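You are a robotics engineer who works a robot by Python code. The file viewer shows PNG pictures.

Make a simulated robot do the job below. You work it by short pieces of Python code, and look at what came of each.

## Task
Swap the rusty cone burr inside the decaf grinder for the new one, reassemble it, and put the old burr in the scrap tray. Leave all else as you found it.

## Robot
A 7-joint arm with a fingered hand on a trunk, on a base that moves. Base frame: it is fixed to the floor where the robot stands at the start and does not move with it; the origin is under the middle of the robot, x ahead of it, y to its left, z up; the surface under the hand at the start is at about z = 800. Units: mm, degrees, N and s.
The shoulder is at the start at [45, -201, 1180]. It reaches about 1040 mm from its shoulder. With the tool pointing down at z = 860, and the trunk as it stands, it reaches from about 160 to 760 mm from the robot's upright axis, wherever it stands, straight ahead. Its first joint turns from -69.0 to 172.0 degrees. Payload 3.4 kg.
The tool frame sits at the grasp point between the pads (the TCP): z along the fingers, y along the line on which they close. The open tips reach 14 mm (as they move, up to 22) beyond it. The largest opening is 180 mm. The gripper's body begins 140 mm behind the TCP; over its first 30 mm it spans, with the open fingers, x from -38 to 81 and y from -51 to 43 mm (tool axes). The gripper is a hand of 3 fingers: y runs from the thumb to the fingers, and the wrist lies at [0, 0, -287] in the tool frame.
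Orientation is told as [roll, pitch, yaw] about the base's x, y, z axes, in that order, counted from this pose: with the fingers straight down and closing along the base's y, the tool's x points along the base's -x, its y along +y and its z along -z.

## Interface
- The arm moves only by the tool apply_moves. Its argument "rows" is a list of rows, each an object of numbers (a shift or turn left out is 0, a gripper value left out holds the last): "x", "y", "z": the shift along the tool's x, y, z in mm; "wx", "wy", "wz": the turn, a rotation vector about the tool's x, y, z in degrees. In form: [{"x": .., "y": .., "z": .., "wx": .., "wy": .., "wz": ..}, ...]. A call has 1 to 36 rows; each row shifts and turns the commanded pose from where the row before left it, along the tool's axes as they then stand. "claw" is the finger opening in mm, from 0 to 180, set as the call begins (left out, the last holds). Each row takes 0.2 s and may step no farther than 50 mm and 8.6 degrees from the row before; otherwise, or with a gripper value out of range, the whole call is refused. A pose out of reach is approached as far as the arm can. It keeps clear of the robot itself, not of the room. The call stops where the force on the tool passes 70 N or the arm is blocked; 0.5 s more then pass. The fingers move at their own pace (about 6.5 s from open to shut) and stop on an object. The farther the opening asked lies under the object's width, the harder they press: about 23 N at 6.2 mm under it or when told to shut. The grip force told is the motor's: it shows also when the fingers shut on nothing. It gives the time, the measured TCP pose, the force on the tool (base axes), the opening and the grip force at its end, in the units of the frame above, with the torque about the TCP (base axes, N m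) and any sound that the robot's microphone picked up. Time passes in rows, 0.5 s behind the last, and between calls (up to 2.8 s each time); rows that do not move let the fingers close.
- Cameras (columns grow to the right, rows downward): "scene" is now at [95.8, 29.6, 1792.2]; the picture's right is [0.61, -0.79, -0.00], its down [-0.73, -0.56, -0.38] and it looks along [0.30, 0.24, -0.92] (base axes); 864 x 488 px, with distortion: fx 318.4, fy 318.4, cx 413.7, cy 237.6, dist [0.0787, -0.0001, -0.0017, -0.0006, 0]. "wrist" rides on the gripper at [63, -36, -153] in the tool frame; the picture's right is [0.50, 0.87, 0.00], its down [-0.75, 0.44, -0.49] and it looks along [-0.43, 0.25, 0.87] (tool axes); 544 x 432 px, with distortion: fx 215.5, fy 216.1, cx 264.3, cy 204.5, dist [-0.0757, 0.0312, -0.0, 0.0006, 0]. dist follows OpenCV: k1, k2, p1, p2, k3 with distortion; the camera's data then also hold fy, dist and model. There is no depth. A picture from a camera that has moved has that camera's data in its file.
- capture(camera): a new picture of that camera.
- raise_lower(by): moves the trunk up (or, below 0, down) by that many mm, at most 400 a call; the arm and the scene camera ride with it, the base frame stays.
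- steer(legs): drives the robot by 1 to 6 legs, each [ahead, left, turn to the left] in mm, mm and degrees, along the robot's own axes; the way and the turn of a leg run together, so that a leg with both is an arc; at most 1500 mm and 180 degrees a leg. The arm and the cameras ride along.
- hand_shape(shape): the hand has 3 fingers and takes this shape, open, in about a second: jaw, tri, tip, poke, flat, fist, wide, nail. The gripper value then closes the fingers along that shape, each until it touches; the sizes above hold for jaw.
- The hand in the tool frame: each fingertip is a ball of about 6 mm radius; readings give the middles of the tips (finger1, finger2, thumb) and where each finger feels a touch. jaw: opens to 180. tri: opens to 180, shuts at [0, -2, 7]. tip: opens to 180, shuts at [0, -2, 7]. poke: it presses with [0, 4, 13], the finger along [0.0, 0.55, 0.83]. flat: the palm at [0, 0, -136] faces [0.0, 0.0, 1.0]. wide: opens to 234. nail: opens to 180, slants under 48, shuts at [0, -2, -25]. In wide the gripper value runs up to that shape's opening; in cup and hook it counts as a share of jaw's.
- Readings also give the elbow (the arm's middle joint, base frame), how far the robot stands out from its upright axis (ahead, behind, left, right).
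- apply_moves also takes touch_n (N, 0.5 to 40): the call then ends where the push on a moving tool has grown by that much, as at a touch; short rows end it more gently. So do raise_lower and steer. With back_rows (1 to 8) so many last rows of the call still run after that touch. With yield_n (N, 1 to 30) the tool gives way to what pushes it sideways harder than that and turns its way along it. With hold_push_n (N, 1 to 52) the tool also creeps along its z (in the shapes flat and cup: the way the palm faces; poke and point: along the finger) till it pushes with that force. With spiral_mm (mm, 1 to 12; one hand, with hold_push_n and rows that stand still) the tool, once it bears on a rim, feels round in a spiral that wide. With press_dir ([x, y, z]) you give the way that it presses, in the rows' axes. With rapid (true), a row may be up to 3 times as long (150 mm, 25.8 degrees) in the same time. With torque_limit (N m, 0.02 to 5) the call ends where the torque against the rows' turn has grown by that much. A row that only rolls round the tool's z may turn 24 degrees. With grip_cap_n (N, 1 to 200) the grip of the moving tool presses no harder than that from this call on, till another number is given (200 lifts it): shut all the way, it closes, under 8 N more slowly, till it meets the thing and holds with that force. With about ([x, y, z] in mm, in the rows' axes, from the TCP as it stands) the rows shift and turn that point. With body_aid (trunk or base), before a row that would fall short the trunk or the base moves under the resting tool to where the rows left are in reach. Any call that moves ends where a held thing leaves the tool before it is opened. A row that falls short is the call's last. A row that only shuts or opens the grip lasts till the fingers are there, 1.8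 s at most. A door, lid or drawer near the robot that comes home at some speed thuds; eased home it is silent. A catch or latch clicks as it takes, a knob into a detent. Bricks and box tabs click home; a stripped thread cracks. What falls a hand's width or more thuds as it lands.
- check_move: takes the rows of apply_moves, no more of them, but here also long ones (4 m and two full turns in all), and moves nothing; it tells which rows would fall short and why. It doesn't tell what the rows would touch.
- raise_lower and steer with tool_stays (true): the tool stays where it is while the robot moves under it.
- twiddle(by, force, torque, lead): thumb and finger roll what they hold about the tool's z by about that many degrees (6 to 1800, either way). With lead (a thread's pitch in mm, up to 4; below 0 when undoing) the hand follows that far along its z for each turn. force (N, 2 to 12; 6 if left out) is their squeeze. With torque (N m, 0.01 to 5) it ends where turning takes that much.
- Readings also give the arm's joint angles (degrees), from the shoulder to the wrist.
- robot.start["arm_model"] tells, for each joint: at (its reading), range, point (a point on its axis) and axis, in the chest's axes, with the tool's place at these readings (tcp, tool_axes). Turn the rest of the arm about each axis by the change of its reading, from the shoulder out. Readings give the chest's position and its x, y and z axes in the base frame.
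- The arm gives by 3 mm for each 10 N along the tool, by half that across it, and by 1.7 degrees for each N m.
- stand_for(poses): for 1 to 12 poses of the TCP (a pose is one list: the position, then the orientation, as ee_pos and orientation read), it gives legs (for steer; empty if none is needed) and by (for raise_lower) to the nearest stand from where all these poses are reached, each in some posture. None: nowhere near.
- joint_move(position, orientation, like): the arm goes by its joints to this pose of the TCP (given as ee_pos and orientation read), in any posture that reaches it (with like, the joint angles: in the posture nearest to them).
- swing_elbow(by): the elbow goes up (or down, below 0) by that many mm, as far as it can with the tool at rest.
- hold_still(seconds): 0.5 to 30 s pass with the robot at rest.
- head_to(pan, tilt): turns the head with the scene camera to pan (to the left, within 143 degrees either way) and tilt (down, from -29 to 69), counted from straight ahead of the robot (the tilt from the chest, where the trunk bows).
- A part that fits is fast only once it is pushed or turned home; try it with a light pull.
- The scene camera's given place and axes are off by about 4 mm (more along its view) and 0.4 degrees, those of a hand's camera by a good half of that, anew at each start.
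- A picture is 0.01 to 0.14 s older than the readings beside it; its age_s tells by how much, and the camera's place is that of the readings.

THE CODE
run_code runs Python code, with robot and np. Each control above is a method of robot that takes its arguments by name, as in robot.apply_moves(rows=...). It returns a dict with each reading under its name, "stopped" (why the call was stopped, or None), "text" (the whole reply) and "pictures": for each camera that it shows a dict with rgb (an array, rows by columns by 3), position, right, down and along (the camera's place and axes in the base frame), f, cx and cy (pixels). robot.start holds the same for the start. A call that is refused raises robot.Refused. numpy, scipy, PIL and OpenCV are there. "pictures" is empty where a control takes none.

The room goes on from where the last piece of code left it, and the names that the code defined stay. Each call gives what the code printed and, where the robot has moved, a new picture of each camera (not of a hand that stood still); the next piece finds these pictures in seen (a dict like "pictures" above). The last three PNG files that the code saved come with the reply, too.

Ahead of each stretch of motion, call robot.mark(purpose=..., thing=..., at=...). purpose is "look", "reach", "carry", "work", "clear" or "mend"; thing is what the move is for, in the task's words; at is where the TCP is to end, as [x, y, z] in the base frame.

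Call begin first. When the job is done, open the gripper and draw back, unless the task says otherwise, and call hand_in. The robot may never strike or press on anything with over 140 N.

Request:
begin()

```text
The code runs in /workdir/runs/start0.
time_s: 0.0
ee_pos: [461.4, -65.7, 1142.6]
orientation: [0.0, 0.1, 0.0]
wrist_force: [0.1, 0.3, 0.5]
moment: [0.0, 0.01, 0.0]
gripper_width: 180.1
gripper_force: 0.1
shape: jaw
fingertips: [[82.9, 48.0, 6.9], [-82.4, 48.0, 6.6], [-0.4, -95.2, 7.2]]
joint angles: [109.8, 31.0, -71.9, 94.6, -73.9, 114.2, 159.1]
elbow: [374.3, -371.2, 1281.5]
trunk travel left (down, up): [-288.0, 254.0]
robot x, y, heading: [1.9, 0.2, -0.1]
stands out: [575.0, 256.0, 238.0, 457.0]
chest position: [28.3, -3.1, 1180.8]
chest axes: [[0.9963, 0.0003, -0.0865], [0.0, 1.0, 0.0034], [0.0865, -0.0034, 0.9962]]
head pan, tilt: [37.7, 67.4]
at 0 s; pictures: scene, wrist
```

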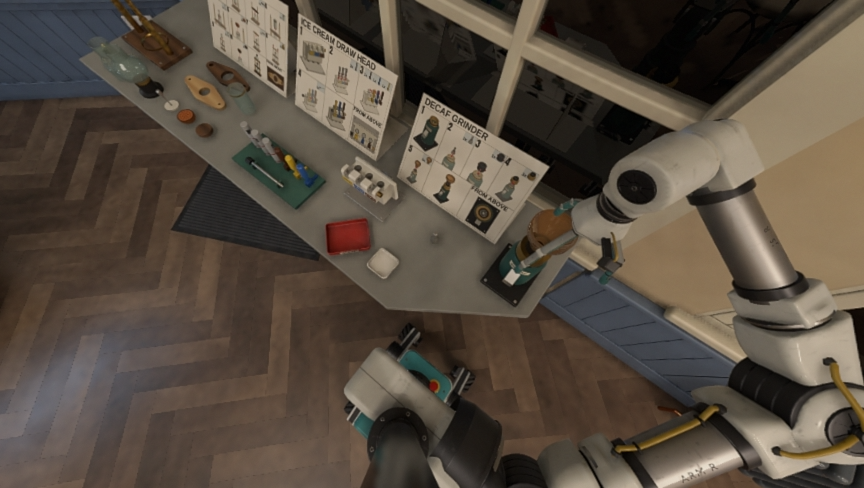

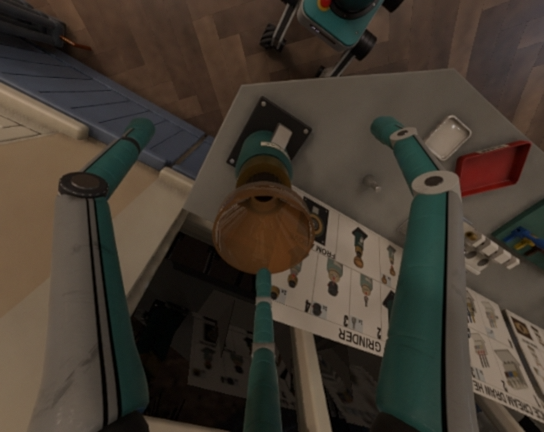

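```python
from PIL import Image
import cv2, json
print(robot.start.keys())
print(robot.start['text'] if 'text' in robot.start else '')
for k,v in robot.start['pictures'].items():
    print(k,{a:(b if a!='rgb' else b.shape) for a,b in v.items()})
print(robot.start['arm_model'])
def crop(p,box,s,name):
    im=Image.fromarray(p['rgb'] if isinstance(p,dict) else p).crop(box)
    im=im.resize((int(im.width*s),int(im.height*s)),Image.LANCZOS); im.save(name); return im
sc=robot.start['pictures']['scene']; wr=robot.start['pictures']['wrist']
crop(sc,(390,80,570,260),6,'a.png')
crop(sc,(310,180,630,330),4,'b.png')
crop(wr,(190,80,420,370),4,'c.png')
```

```text
dict_keys(['stopped', 'text', 'time_s', 'ee_pos', 'orientation', 'wrist_force', 'moment', 'gripper_width', 'gripper_force', 'shape', 'fingertips', 'joint angles', 'elbow', 'trunk travel left (down, up)', 'robot x, y, heading', 'stands out', 'chest position', 'chest axes', 'head pan, tilt', 'pictures', 'arm_model'])
time_s: 0.0
ee_pos: [461.4, -65.7, 1142.6]
orientation: [0.0, 0.1, 0.0]
wrist_force: [0.1, 0.3, 0.5]
moment: [0.0, 0.01, 0.0]
gripper_width: 180.1
gripper_force: 0.1
shape: jaw
fingertips: [[82.9, 48.0, 6.9], [-82.4, 48.0, 6.6], [-0.4, -95.2, 7.2]]
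joint angles: [109.8, 31.0, -71.9, 94.6, -73.9, 114.2, 159.1]
elbow: [374.3, -371.2, 1281.5]
trunk travel left (down, up): [-288.0, 254.0]
robot x, y, heading: [1.9, 0.2, -0.1]
stands out: [575.0, 256.0, 238.0, 457.0]
chest position: [28.3, -3.1, 1180.8]
chest axes: [[0.9963, 0.0003, -0.0865], [0.0, 1.0, 0.0034], [0.0865, -0.0034, 0.9962]]
head pan, tilt: [37.7, 67.4]
scene {'position': array([  95.8,   29.6, 1792.2]), 'right': array([ 0.6118, -0.791 , -0.0048]), 'down': array([-0.7317, -0.5636, -0.3834]), 'along': array([ 0.3005,  0.2381, -0.9236]), 'f': 318.4, 'cx': 413.7, 'cy': 237.6, 'fy': 318.4, 'dist': array([ 0.0787, -0.0001, -0.0017, -0.0006,  0.    ]), 'model': 'radial', 'age_s': 0.02, 'rgb': (488, 864, 3)}
wrist {'position': array([ 398.6, -103.5, 1295.4]), 'right': array([-5.024e-01,  8.646e-01,  6.000e-04]), 'down': array([0.753 , 0.4372, 0.4918]), 'along': array([ 0.425 ,  0.2476, -0.8707]), 'f': 215.5, 'cx': 264.3, 'cy': 204.5, 'fy': 216.1, 'dist': array([-0.0757,  0.0312, -0.    ,  0.0006,  0.    ]), 'model': 'radial', 'age_s': 0.043, 'rgb': (432, 544, 3)}
{'at': [109.8, 31.05, -71.89, 94.58, -73.94, 114.17, 159.05], 'range': [[-66.0, 170.0], [-23.0, 147.0], [-147.0, 147.0], [2.0, 144.0], [-164.0, 164.0], [-115.0, 115.0], [-172.0, 172.0]], 'point': [[15.7, -122.1, 0.8], [15.7, -197.0, 1.0], [108.6, -256.4, 35.0], [336.8, -369.0, 129.1], [396.4, -286.3, 188.8], [404.5, -56.2, 287.5], [409.4, -56.5, 232.7]], 'axis': [[-0.0003, -1.0, 0.0034], [0.342, -0.0033, -0.9397], [0.8049, -0.515, 0.2948], [-0.4758, -0.2634, 0.8392], [0.2891, 0.8542, 0.4321], [-0.9299, 0.3579, -0.0852], [0.0891, -0.0058, -0.996]], 'slides': [False, False, False, False, False, False, False], 'tcp': [430.1, -57.8, 1.5], 'tool_axes': [[-0.996, 0.0004, -0.0891], [0.0009, 1.0, -0.0057], [0.0891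, -0.0058, -0.996]]}
at 0 s; pictures: a.png, b.png, c.png
```

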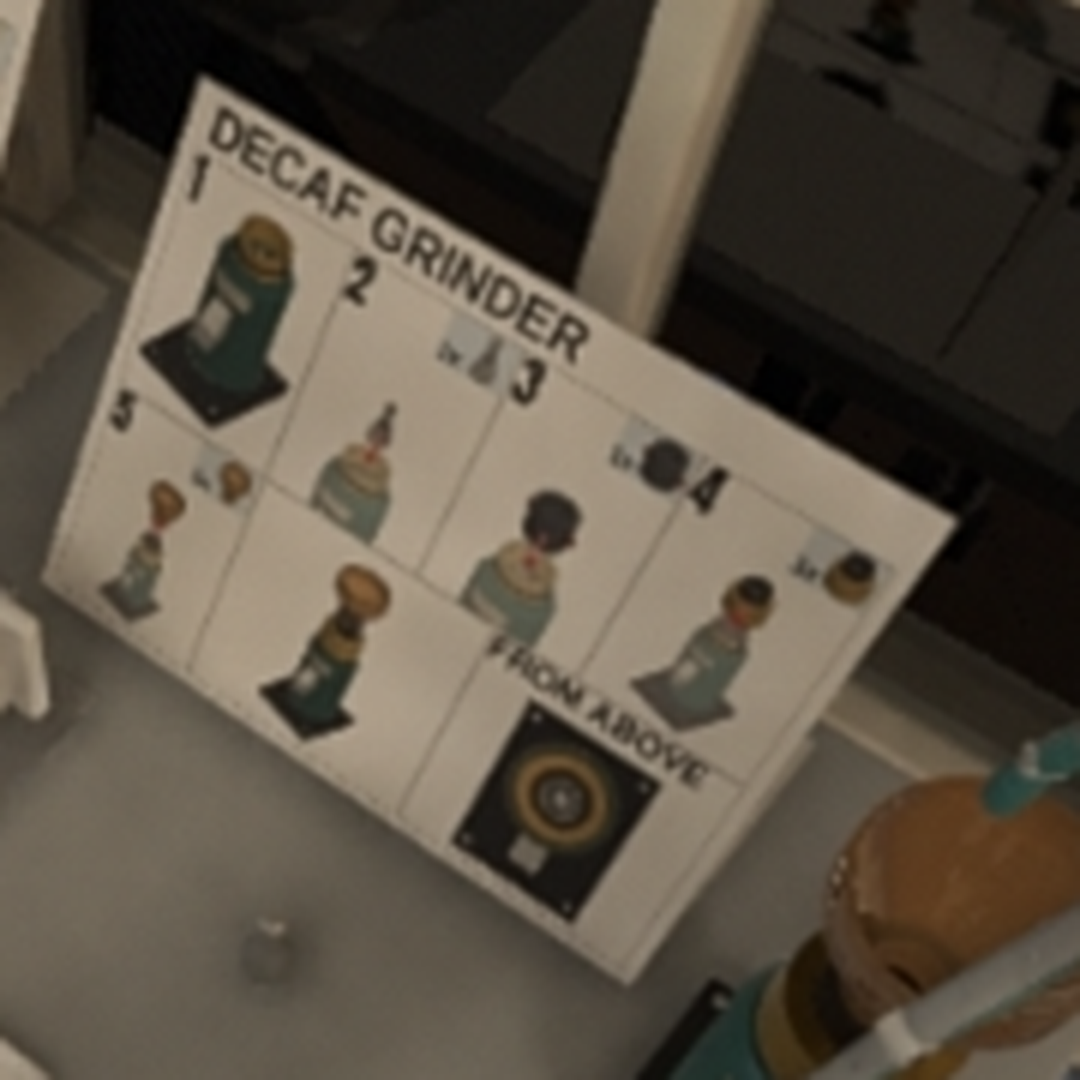

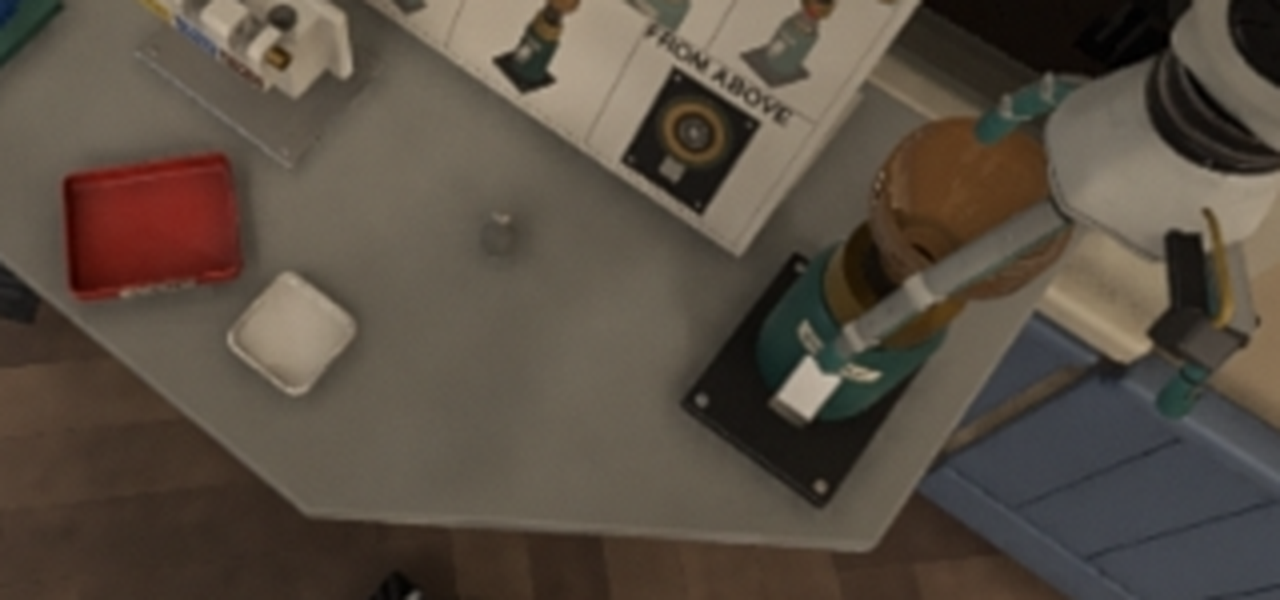

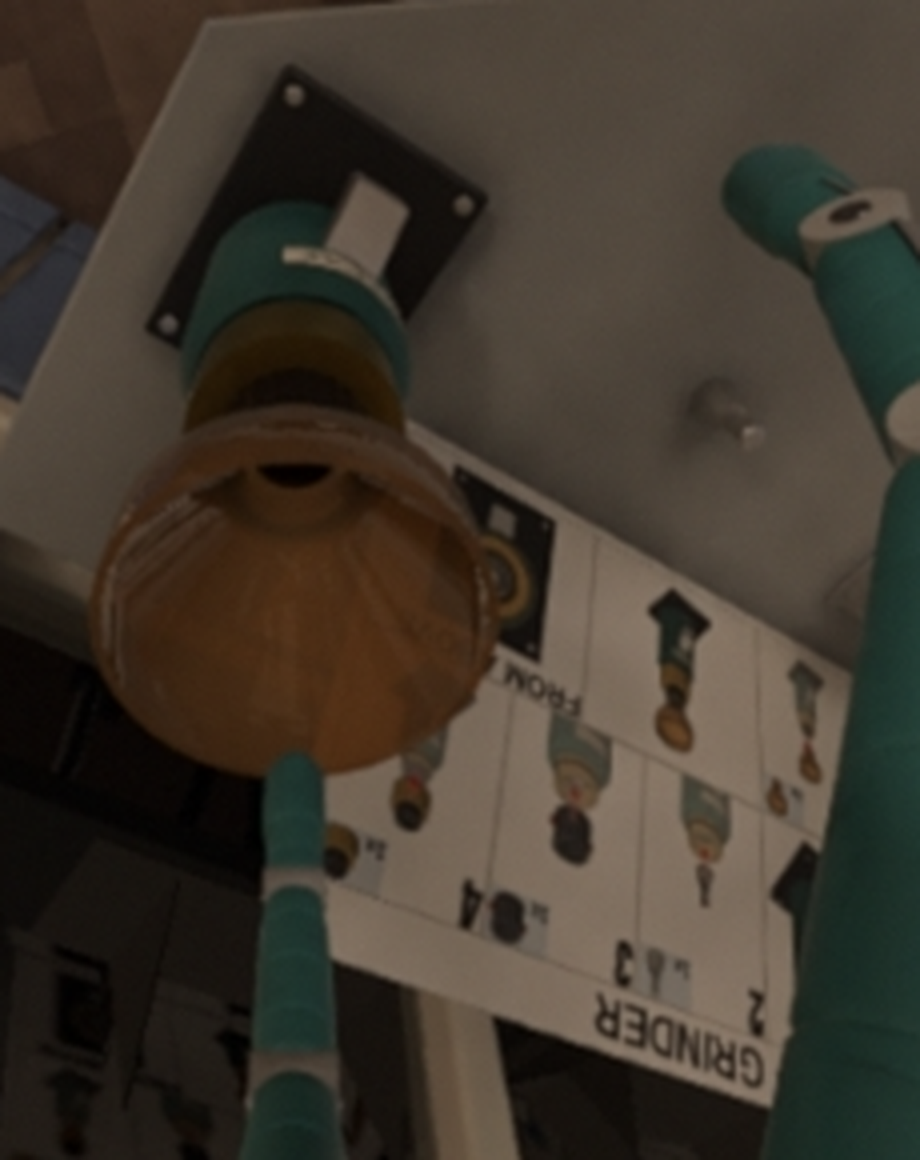

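```python
from scipy.spatial.transform import Rotation as Rot
from scipy.optimize import least_squares
np.set_printoptions(precision=1,suppress=True)
def Kof(p): return np.array([[p['f'],0,p['cx']],[0,p.get('fy',p['f']),p['cy']],[0,0,1.]])
def Rof(p): return np.array([p['right'],p['down'],p['along']],float).T
def ray(p,u,v):
    xy=cv2.undistortPointsIter(np.array([[[u,v]]],float),Kof(p),np.array(p['dist'],float),None,None,(3,100,1e-9))[0,0]
    d=Rof(p)@np.array([xy[0],xy[1],1]); return np.array(p['position'],float),d/np.linalg.norm(d)
def onz(p,u,v,z):
    o,d=ray(p,u,v); return o+d*(z-o[2])/d[2]
def proj(p,P):
    P=np.atleast_2d(P).astype(float); c=(P-p['position'])@Rof(p)
    uv,_=cv2.projectPoints(c,np.zeros(3),np.zeros(3),Kof(p),np.array(p['dist'],float)); return uv[:,0]
def tri(*obs):
    A=np.zeros((3,3));b=np.zeros(3);rs=[]
    for p,u,v in obs:
        o,d=ray(p,u,v);M=np.eye(3)-np.outer(d,d);A+=M;b+=M@o;rs.append((o,M))
    X=np.linalg.solve(A,b);return X,[round(float(np.linalg.norm(M@(X-o))),1) for o,M in rs]
def px(box,s,x,y): return (box[0]+(x+.5)/s-.5,box[1]+(y+.5)/s-.5)
B=(310,180);C=(190,80)
for n,a,b in [('screw1',(701,401),(463,204)),('screw2',(820,487),(293,95)),('burr tip',(502,218),(750,434)),('burr base',(498,238),(712,403)),('table corner',(872,548),(208,20)),('chute',(772,400),(410,208))]:
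    print(n,tri((sc,*px(B,4,*a)),(wr,*px(C,4,*b))))
print('corner2',tri((sc,*px(B,4,308,514)),(wr,452,69)))
for n,a in [('red',(65,178)),('red',(228,155)),('red',(243,275)),('red',(75,298)),('white',(290,272)),('white',(357,328)),('white',(298,395)),('white',(228,338)),('card',(738,255)),('card',(365,0)),('plate',(682,403)),('plate',(822,506)),('plate',(797,255)),('tab',(308,514)),('tab',(0,260)),('tab',(872,548)),('tab',(1035,310))]:
    print(n,onz(sc,*px(B,4,*a),800),onz(sc,*px(B,4,*a),820))
def ortho(p,x0,x1,y0,y1,z,s,name=None):
    xs=np.arange(x1,x0,-1/s);ys=np.arange(y1,y0,-1/s)
    X,Y=np.meshgrid(xs,ys,indexing='ij')
    uv=proj(p,np.c_[X.ravel(),Y.ravel(),np.full(X.size,z)]).astype(np.float32).reshape(*X.shape,2)
    im=cv2.remap(p['rgb'],uv[...,0],uv[...,1],cv2.INTER_CUBIC)
    if name: Image.fromarray(im).save(name)
    return im
ortho(sc,150,750,-250,650,800,1.2,'a.png')
```

```text
screw1 (array([430.4,  16. , 828.2]), [1.8, 1.8])
screw2 (array([428.7, -88.5, 831.2]), [0.9, 0.9])
burr tip (array([448.1, 222.2, 859.4]), [2.4, 2.4])
burr base (array([450.8, 224.6, 807.7]), [2.7, 2.7])
table corner (array([ 420.5, -143.1,  810.6]), [0.2, 0.2])
chute (array([438.7, -21.8, 897. ]), [0.8, 0.8])
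corner2 (array([181. , 206.6, 802. ]), [0.7, 0.7])
red [274.9 553.5 800. ] [271.2 542.9 820. ]
red [376.2 458.2 800. ] [370.6 449.6 820. ]
red [300.  375.7 800. ] [295.9 368.7 820. ]
red [200.8 471.5 800. ] [198.7 462.6 820. ]
white [325.9 346.5 800. ] [321.2 340.1 820. ]
white [321.7 271.7 800. ] [317.2 266.9 820. ]
white [249.1 273.9 800. ] [246. 269. 820.]
white [251.  349.6 800. ] [247.9 343.1 820. ]
card [565.5  60.4 800. ] [556.   59.8 820. ]
card [570.7 462.  800. ] [561.1 453.3 820. ]
plate [431.   27.8 800. ] [424.2  27.9 820. ]
plate [ 428.3 -100.   800. ] [421.6 -97.4 820. ]
plate [595.   22.1 800. ] [585.   22.2 820. ]
tab [181.6 207.5 800. ] [179.9 203.9 820. ]
tab [187.6 543.5 800. ] [185.8 533.2 820. ]
tab [ 424.  -145.1  800. ] [ 417.4 -141.6  820. ]
tab [ 669.  -152.1  800. ] [ 657.4 -148.5  820. ]
at 0 s; pictures: a.png
```

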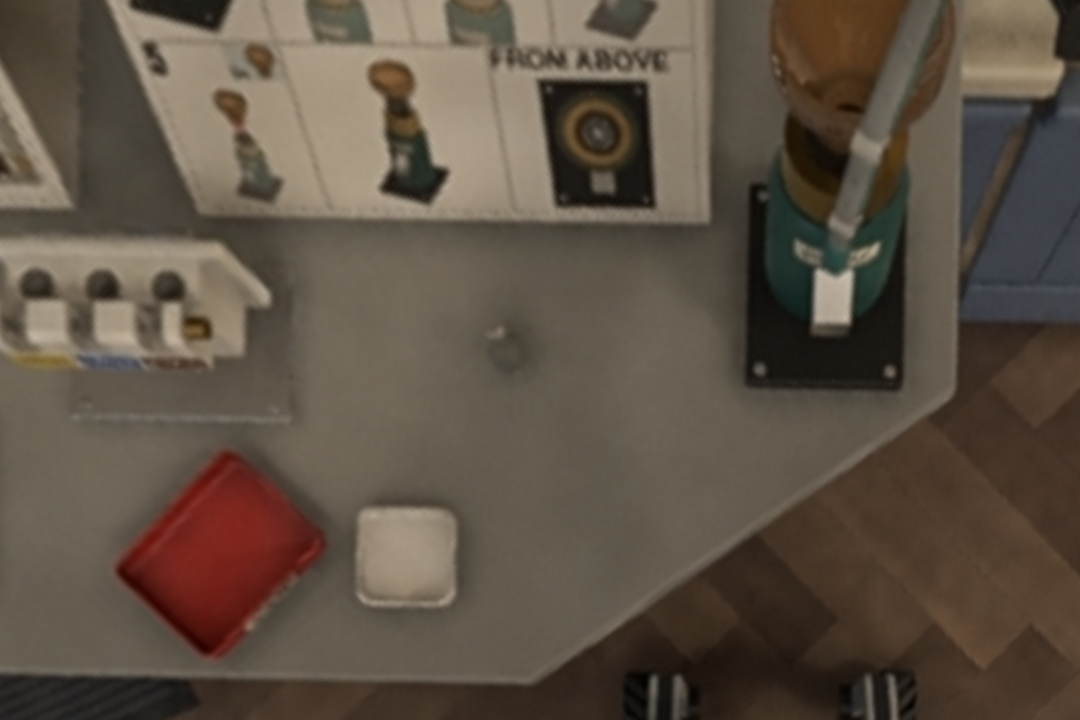

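```python
def avg(cam,n=8):
    ps=[robot.capture(camera=cam)['pictures'][cam] for i in range(n)]
    p=dict(ps[-1]); p['f32']=np.mean([q['rgb'].astype(np.float32) for q in ps],0); p['rgb']=p['f32'].round().astype(np.uint8); return p
sc0=avg('scene');wr0=avg('wrist')
def zoom(p,box,s,name,gain=1.0,gamma=1.0,sharp=0,marks=None,lines=None):
    a=p.get('f32',p['rgb']).astype(np.float32)
    if sharp: a=a+sharp*(a-cv2.GaussianBlur(a,(0,0),1.2))
    a=a[box[1]:box[3],box[0]:box[2]]
    a=cv2.resize(a,None,fx=s,fy=s,interpolation=cv2.INTER_CUBIC)
    a=(np.clip(a*gain/255,0,1)**gamma*255).astype(np.uint8).copy()
    def T(P):
        uv=proj(p,P); return ((uv-np.array(box[:2])+.5)*s-.5)
    if marks is not None:
        for q in T(marks): cv2.circle(a,(int(round(q[0])),int(round(q[1]))),1,(0,255,0),-1)
    if lines is not None:
        for L in lines: cv2.polylines(a,[T(L).round().astype(np.int32)],False,(0,255,0),1)
    Image.fromarray(a).save(name); return a
def rect(p,quad,W,H,name,gain=1.3):
    M=cv2.getPerspectiveTransform(np.float32(quad),np.float32([[0,0],[W,0],[W,H],[0,H]]))
    a=p['f32']; a=a+1.0*(a-cv2.GaussianBlur(a,(0,0),1.2))
    Image.fromarray(np.clip(cv2.warpPerspective(a,M,(W,H),flags=cv2.INTER_CUBIC)*gain,0,255).astype(np.uint8)).save(name)
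A=(390,80)
rect(sc0,[px(A,6,203,72),px(A,6,958,518),px(A,6,627,987),px(A,6,42,580)],1300,950,'a.png')
zoom(wr0,(200,90,330,290),6,'b.png',gain=1.6,gamma=0.8,sharp=1)
zoom(sc0,(470,185,600,315),8,'c.png',gain=1.4,gamma=0.8,sharp=1)
```

```text
at 0 s; pictures: a.png, b.png, c.png
```

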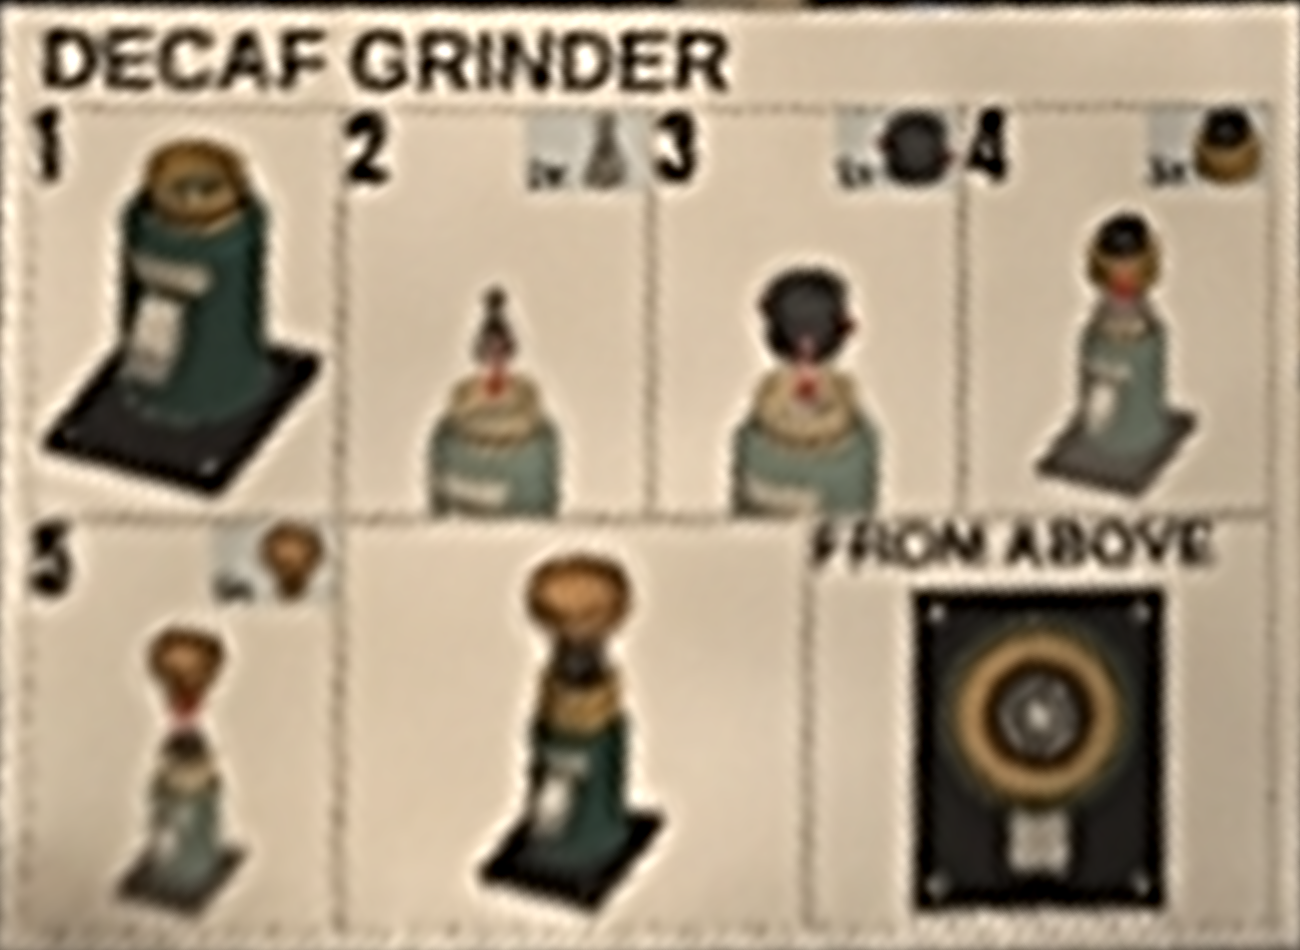

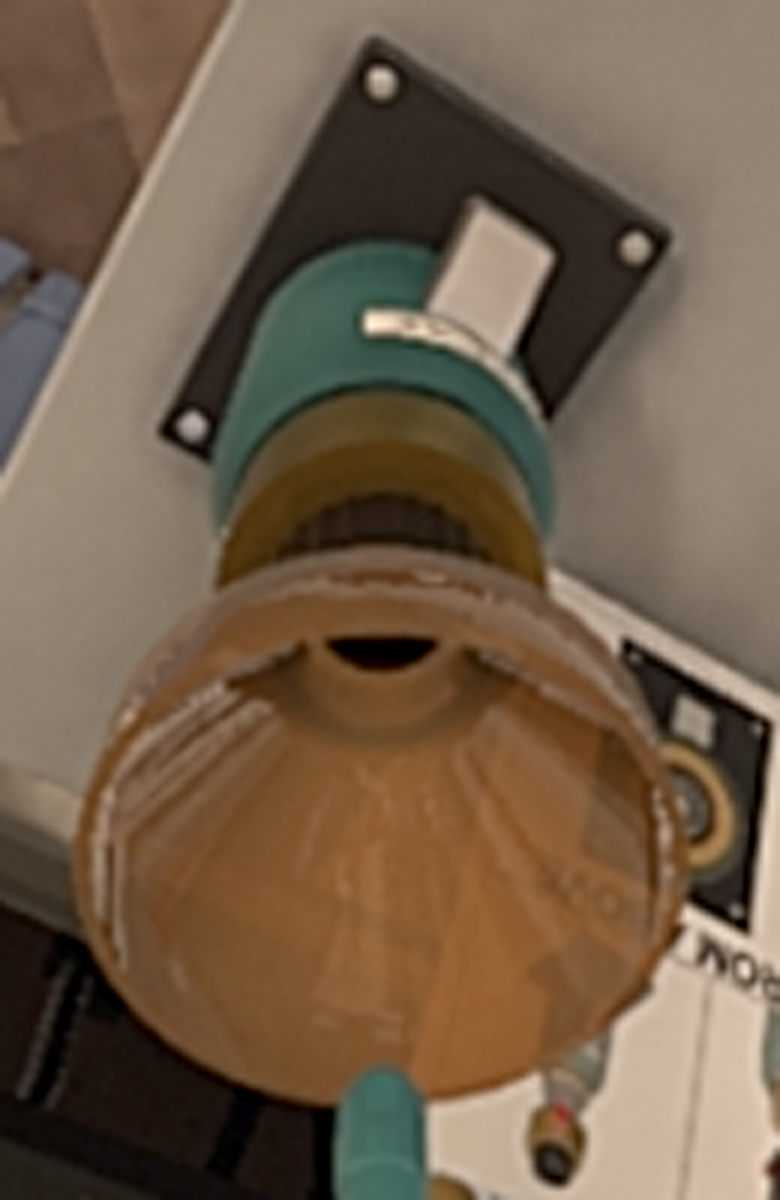

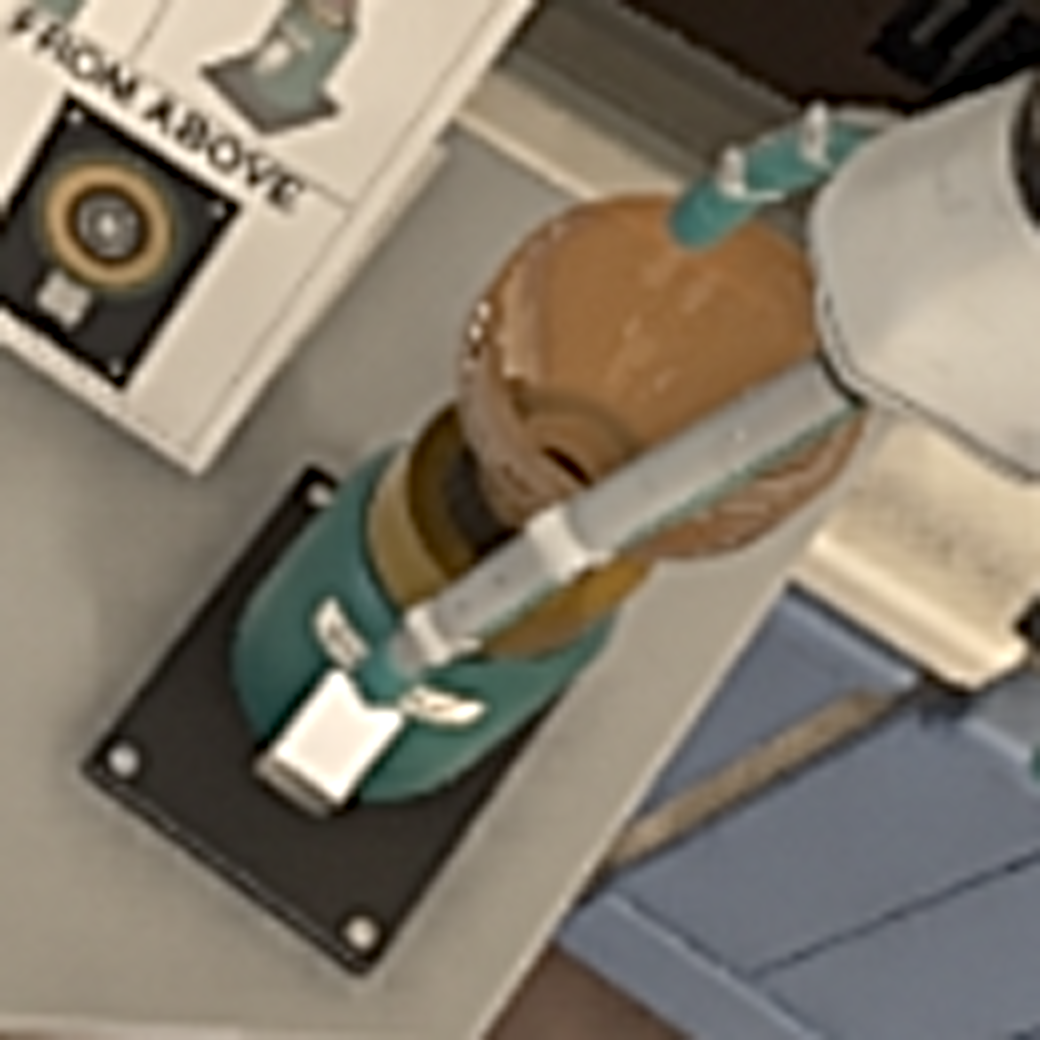

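```python
def circ(c,r,n=72):
    t=np.linspace(0,2*np.pi,n);return np.c_[c[0]+r*np.cos(t),c[1]+r*np.sin(t),np.full(n,c[2])]
def fitc(obs,x0,fixz=None):
    def f(x):
        z=x[2] if fixz is None else fixz
        return [np.linalg.norm(onz(p,u,v,z)[:2]-x[:2])-x[3] for p,u,v in obs]
    r=least_squares(f,x0); x=r.x.copy()
    if fixz is not None:x[2]=fixz
    return x,round(float(np.std(r.fun)),2)
Bw=(200,90);Bs=(470,185)
rimw=[(wr0,*px(Bw,6,*q)) for q in [(76,860),(100,960),(170,1045),(260,1092),(480,1092),(580,1045),(650,975),(690,860),(660,730),(560,622),(380,572),(220,618),(120,725)]]
rims=[(sc0,*px(Bs,8,*q)) for q in [(640,194),(560,213),(495,275),(463,360),(760,222),(810,262),(860,430),(790,505),(700,533),(500,455)]]
print(fitc(rimw+rims,[520,-35,1080,55]))
for z in (1040,1060,1080,1100): print(fitc(rimw,[520,-35,1080,55],z),fitc(rims,[520,-35,1080,55],z))
for a,b in [((122,760),(635,245)),((362,932),(381,82)),((320,495),None),(None,(190,426))]:
    for z in (805,815,825):
        print(z, onz(sc0,*px(Bs,8,*a),z) if a else None, onz(wr0,*px(Bw,6,*b),z) if b else None)
colw=[(wr0,*px(Bw,6,*q)) for q in [(219,580),(240,515),(300,457),(380,437),(460,455),(520,505),(547,575)]]
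colw2=[(wr0,*px(Bw,6,*q)) for q in [(245,460),(300,412),(380,390),(460,407),(510,450)]]
knw=[(wr0,*px(Bw,6,*q)) for q in [(282,555),(320,512),(380,493),(440,505),(485,555)]]
for nm,o in (('top',colw),('bot',colw2),('knurl',knw)):
  for z in (940,960,980,1000): print(nm,fitc(o,[520,-35,1080,45],z))
```

```text
(array([ 520.3,  -35.2, 1118. ,   54.4]), 2.63)
(array([ 570.4,   -5.5, 1040. ,   78.6]), 2.38) (array([ 573. ,  -42.7, 1040. ,   60.1]), 2.22)
(array([ 556.9,  -13.2, 1060. ,   72.5]), 2.19) (array([ 560.3,  -40.8, 1060. ,   58.5]), 2.16)
(array([ 543.5,  -20.9, 1080. ,   66.3]), 2.01) (array([ 547.6,  -38.9, 1080. ,   56.9]), 2.1)
(array([ 530. ,  -28.5, 1100. ,   60.1]), 1.82) (array([ 534.9,  -37. , 1100. ,   55.3]), 2.05)
805 [440.5  17.6 805. ] [430.2  20.3 805. ]
815 [437.   17.8 815. ] [429.6  17.8 815. ]
825 [433.5  17.9 825. ] [428.9  15.2 825. ]
805 [439.4 -90.8 805. ] [429.5 -88.2 805. ]
815 [435.9 -89.6 815. ] [428.9 -88.5 815. ]
825 [432.4 -88.4 825. ] [428.2 -88.8 825. ]
805 [584.5  14.7 805. ] None
815 [579.6  14.8 815. ] None
825 [574.6  15.  825. ] None
805 None [574.6 -90.9 805. ]
815 None [571.1 -91.1 815. ]
825 None [567.5 -91.4 825. ]
top (array([544.6, -20.2, 940. ,  49.7]), 0.14)
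top (array([536.4, -24.9, 960. ,  46.9]), 0.13)
top (array([528.2, -29.6, 980. ,  44.1]), 0.12)
top (array([ 520. ,  -34.3, 1000. ,   41.3]), 0.11)
bot (array([531.1, -28.3, 940. ,  47.8]), 0.27)
bot (array([523.7, -32.5, 960. ,  45.1]), 0.25)
bot (array([516.2, -36.8, 980. ,  42.4]), 0.24)
bot (array([ 508.8,  -41. , 1000. ,   39.7]), 0.22)
knurl (array([544.5, -19.9, 940. ,  33.2]), 0.23)
knurl (array([536.3, -24.6, 960. ,  31.3]), 0.22)
knurl (array([528.1, -29.3, 980. ,  29.4]), 0.2)
knurl (array([ 519.9,  -34. , 1000. ,   27.6]), 0.19)
at 0 s; pictures: none, as the robot has not moved
```

```python
rimw2=[(wr0,*px(Bw,6,*q)) for q in [(76,860),(100,960),(170,1045),(260,1092),(480,1092),(580,1045),(650,975),(690,860)]]
rims2=[(sc0,*px(Bs,8,*q)) for q in [(640,194),(560,213),(495,275),(760,222),(810,262),(860,430)]]
print(fitc(rimw2+rims2,[520,-35,1080,55]))
for z in (1100,1110,1120,1130): print(fitc(rimw2,[520,-35,1080,55],z),fitc(rims2,[520,-35,1080,55],z))
c=[517.5,-36.3]
L=[circ(c+[1118],52),circ(c+[1100],52),circ(c+[1007],40.5),circ(c+[977],42),circ(c+[1007],27),circ(c+[1060],18),circ(c+[815],47),circ(c+[960],47)]
zoom(wr0,(200,90,330,290),6,'b.png',gain=1.6,gamma=0.8,sharp=1,lines=L)
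zoom(sc0,(470,185,600,315),8,'c.png',gain=1.4,gamma=0.8,sharp=1,lines=L)
a=zoom(wr0,(265,190,415,360),8,'a.png',gain=1.8,gamma=1,sharp=1.2)
Image.fromarray(a).rotate(195,Image.BICUBIC).save('a.png')
```

```text
(array([ 522. ,  -35.3, 1119.2,   52.8]), 1.91)
(array([ 533.4,  -27.2, 1100. ,   58.2]), 0.71) (array([ 537.6,  -38.5, 1100. ,   53.9]), 0.32)
(array([ 526.5,  -31.1, 1110. ,   55.3]), 0.67) (array([ 531.2,  -37.5, 1110. ,   53.1]), 0.32)
(array([ 519.6,  -35. , 1120. ,   52.3]), 0.64) (array([ 524.9,  -36.5, 1120. ,   52.3]), 0.31)
(array([ 512.7,  -38.9, 1130. ,   49.3]), 0.6) (array([ 518.5,  -35.5, 1130. ,   51.6]), 0.31)
at 0 s; pictures: b.png, c.png, a.png
```

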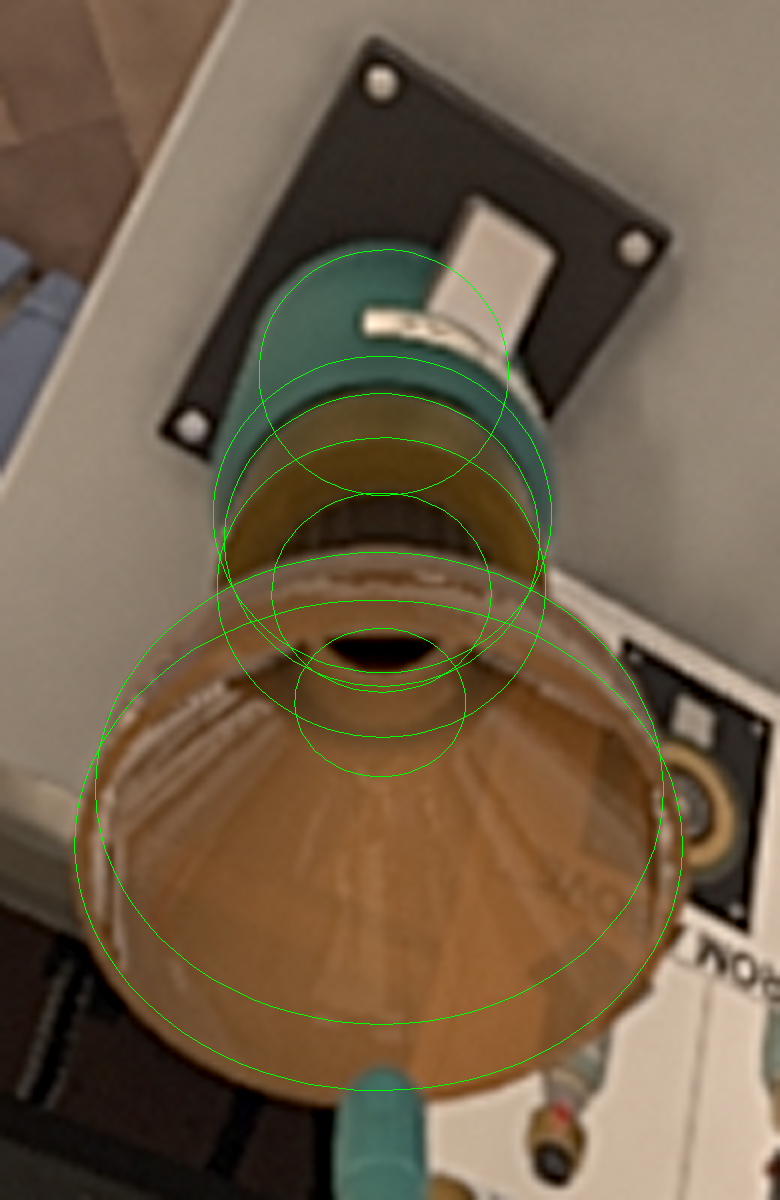

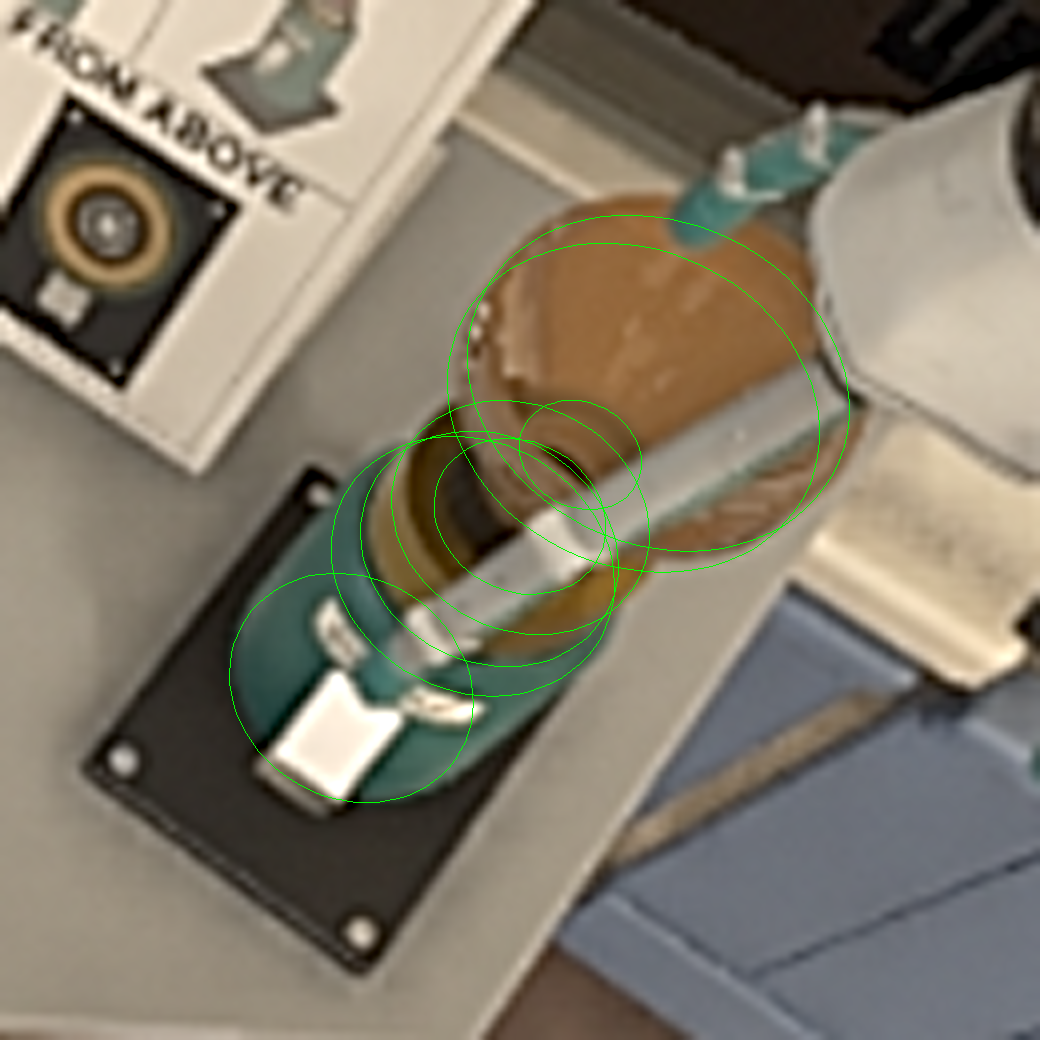

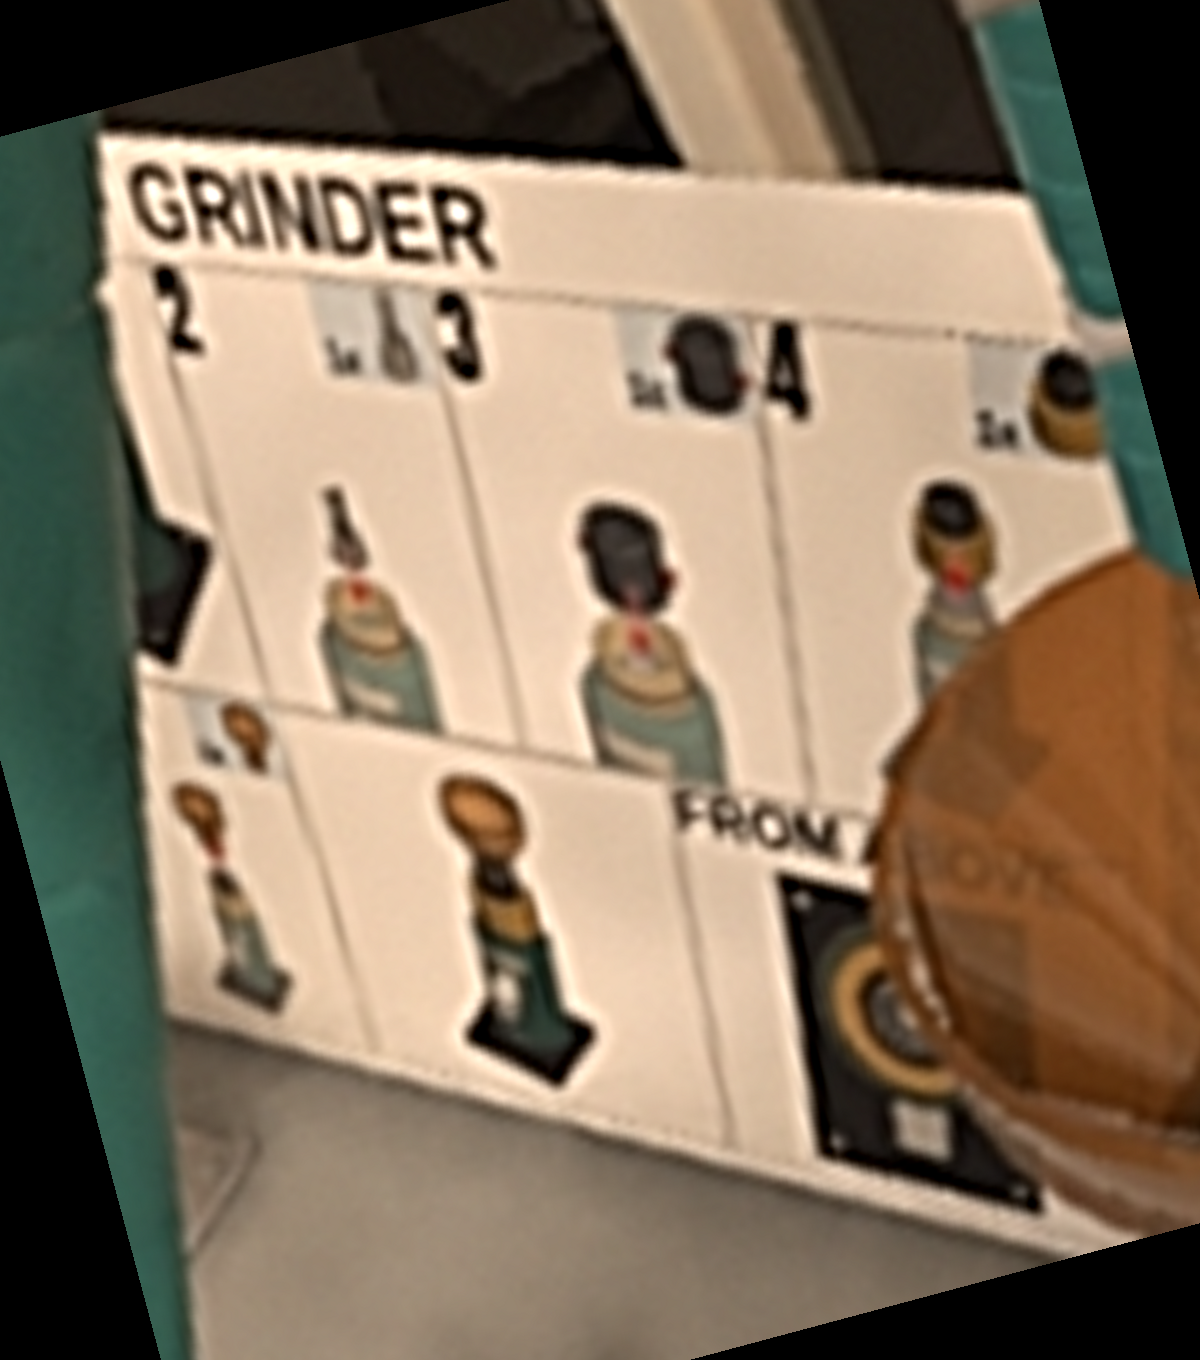

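```python
R0=np.diag([-1.,1,-1])
def Rori(o): return Rot.from_euler('xyz',o,degrees=True).as_matrix()@R0
last=robot.start
def show(r):
    print({k:r.get(k) for k in ('stopped','time_s','ee_pos','orientation','wrist_force','moment','gripper_width','gripper_force','fingertips','joint angles')})
def rows_from(poses,p0=None,Ra=None):
    p=np.array(last['ee_pos'] if p0 is None else p0,float);R=Rori(last['orientation']) if Ra is None else Ra;rows=[]
    for q,Q in poses:
        d=R.T@(q-p);w=Rot.from_matrix(R.T@Q).as_rotvec(degrees=True)
        rows.append(dict(x=float(d[0]),y=float(d[1]),z=float(d[2]),wx=float(w[0]),wy=float(w[1]),wz=float(w[2])));p,R=q,Q
    return rows
def path(wps,ori=None,step=30,blend=25,turn=(0,1),start=None):
    st=last if start is None else start
    P=[np.array(st['ee_pos'],float)]+[np.array(w,float) for w in wps]
    pts=[P[0]]
    for i in range(1,len(P)-1):
        a,b,c=P[i-1],P[i],P[i+1];bl=blend[i-1] if hasattr(blend,'__len__') else blend
        l1,l2=np.linalg.norm(b-a),np.linalg.norm(c-b)
        s=b+(a-b)/l1*min(bl,l1/2);e=b+(c-b)/l2*min(bl,l2/2)
        for t in np.linspace(0,1,12): pts.append((1-t)**2*s+2*t*(1-t)*b+t*t*e)
    pts.append(P[-1]);pts=np.array(pts)
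    S=np.r_[0,np.cumsum(np.linalg.norm(np.diff(pts,axis=0),axis=1))]
    Ra=Rori(st['orientation']);Rb=Ra if ori is None else Rori(ori)
    w=Rot.from_matrix(Rb@Ra.T).as_rotvec();ang=np.degrees(np.linalg.norm(w))
    n=int(max(2,np.ceil(S[-1]/step)+2,np.ceil(ang/(turn[1]-turn[0])/8)+2))
    v=np.minimum(1,np.minimum(np.arange(1,n+1),np.arange(n,0,-1))/3);u=np.cumsum(v)/v.sum()
    poses=[(np.array([np.interp(t*S[-1],S,pts[:,k]) for k in range(3)]),Rot.from_rotvec(w*np.clip((t-turn[0])/(turn[1]-turn[0]),0,1)).as_matrix()@Ra) for t in u]
    return rows_from(poses,st['ee_pos'],Ra)
def do(rows,full=False,**k):
    global last
    r=robot.apply_moves(rows=rows,**k);last=r
    if full: print(r['text'])
    else: brief(r)
    return r
def brief(r):
    skip=('elbow','trunk travel','robot x','stands out','chest','head pan','shape')
    print(' | '.join(l for l in r['text'].splitlines() if not l.startswith(skip)))
def go(wps,ori=None,step=30,blend=25,turn=(0,1),**k): return do(path(wps,ori,step,blend,turn),**k)
def chk(poses):
    r=robot.check_move(rows=rows_from([(np.array(p[:3],float),Rori(p[3:])) for p in poses]));print(r['text'])
chk([[518,-36,1150,0,0,0],[518,-36,1124,0,0,0],[518,-36,1185,0,0,0],[495,115,1185,0,0,0],[495,115,900,0,0,0],[495,115,1100,0,0,0],[518,-36,1100,0,0,0],[518,-36,1000,0,0,0],[518,-36,1100,0,0,0],[288,465,950,0,0,0],[288,465,850,0,0,0]])
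print(robot.stand_for(poses=[[518,-36,1185,0,0,0],[495,115,900,0,0,0],[288,465,850,0,0,0],[450,223,850,0,0,0],[370,60,850,0,0,0]])['text'])
```

```text
would fall short: row 10, 11 (row 10: joint 2, 7 at its end (1 is at the shoulder); short by 151.0 mm and 0.0 degrees; no clear posture reaches the last pose from here; it does with the base 0.0 mm ahead and 200.0 to the left; it does with the tool turned by [30.0, 0.0, 0.0] degrees about the base axes; with body_aid the robot looks for a place from which the rows are in reach)
fingertips at the last pose, as now bent (base frame): [[205.0, 514.0, 844.0], [371.0, 514.0, 844.0], [288.0, 370.0, 844.0]]
legs: [[0.0, 150.0, 0.0]]
by: 0.0
at 0 s; pictures: scene, wrist
```

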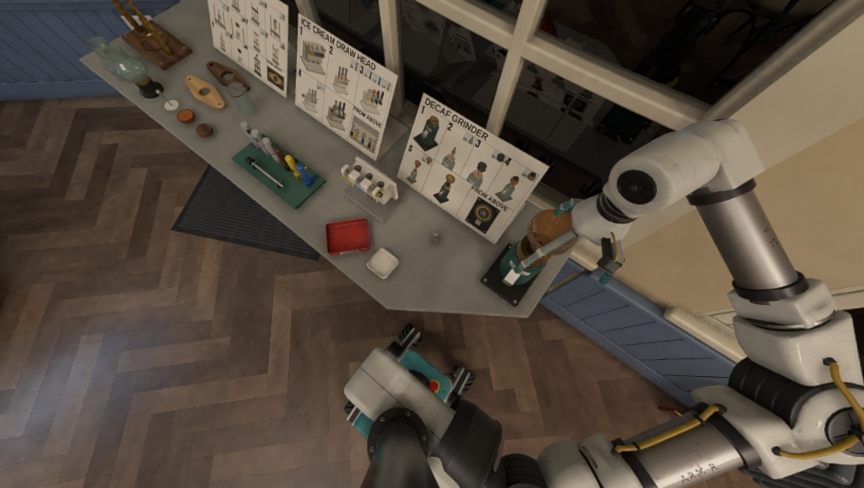

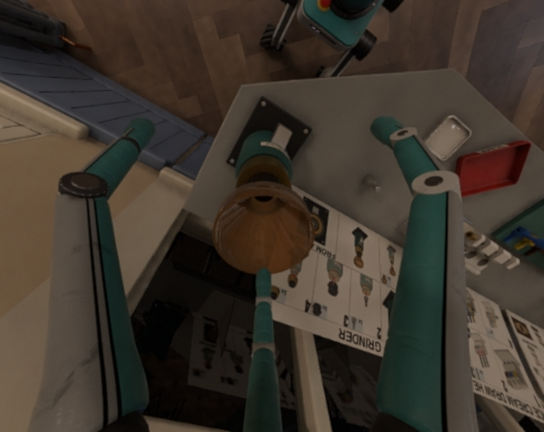

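```python
o,d=ray(sc0,*px(A,6,203,72));print('card top',o+d*(462-o[1])/d[1])
robot.mark(purpose='reach',thing='hopper of the decaf grinder',at=[518.5,-35.6,1123])
r=go([[480,-56,1154],[518.5,-35.6,1154],[518.5,-35.6,1125]],ori=[0,0,0],step=22,blend=15,claw=135)
w1=avg('wrist',4)
zoom(w1,(130,60,410,340),4,'a.png',gain=1.6,gamma=0.8,sharp=.7,lines=[circ([518.5,-35.6,1121],52),circ([518.5,-35.6,1098],52)])
```

```text
card top [ 694.8  462.  1098.4]
time_s: 2.7 | ee_pos: [518.2, -34.5, 1125.8] | orientation: [0.0, 0.1, 0.0] | wrist_force: [0.7, 0.1, -0.2] | moment: [-0.02, 0.0, 0.0] | gripper_width: 133.4 | gripper_force: 0.1 | fingertips: [[63.6, 37.0, 6.9], [-63.2, 36.7, 7.8], [0.1, -72.4, 6.8]] | joint angles: [121.1, 26.9, -93.4, 84.4, -67.4, 100.7, 149.0] | joints allow a turn about the tool's z of: [40.0, -320.0]
at 3 s; pictures: scene, wrist, a.png
```

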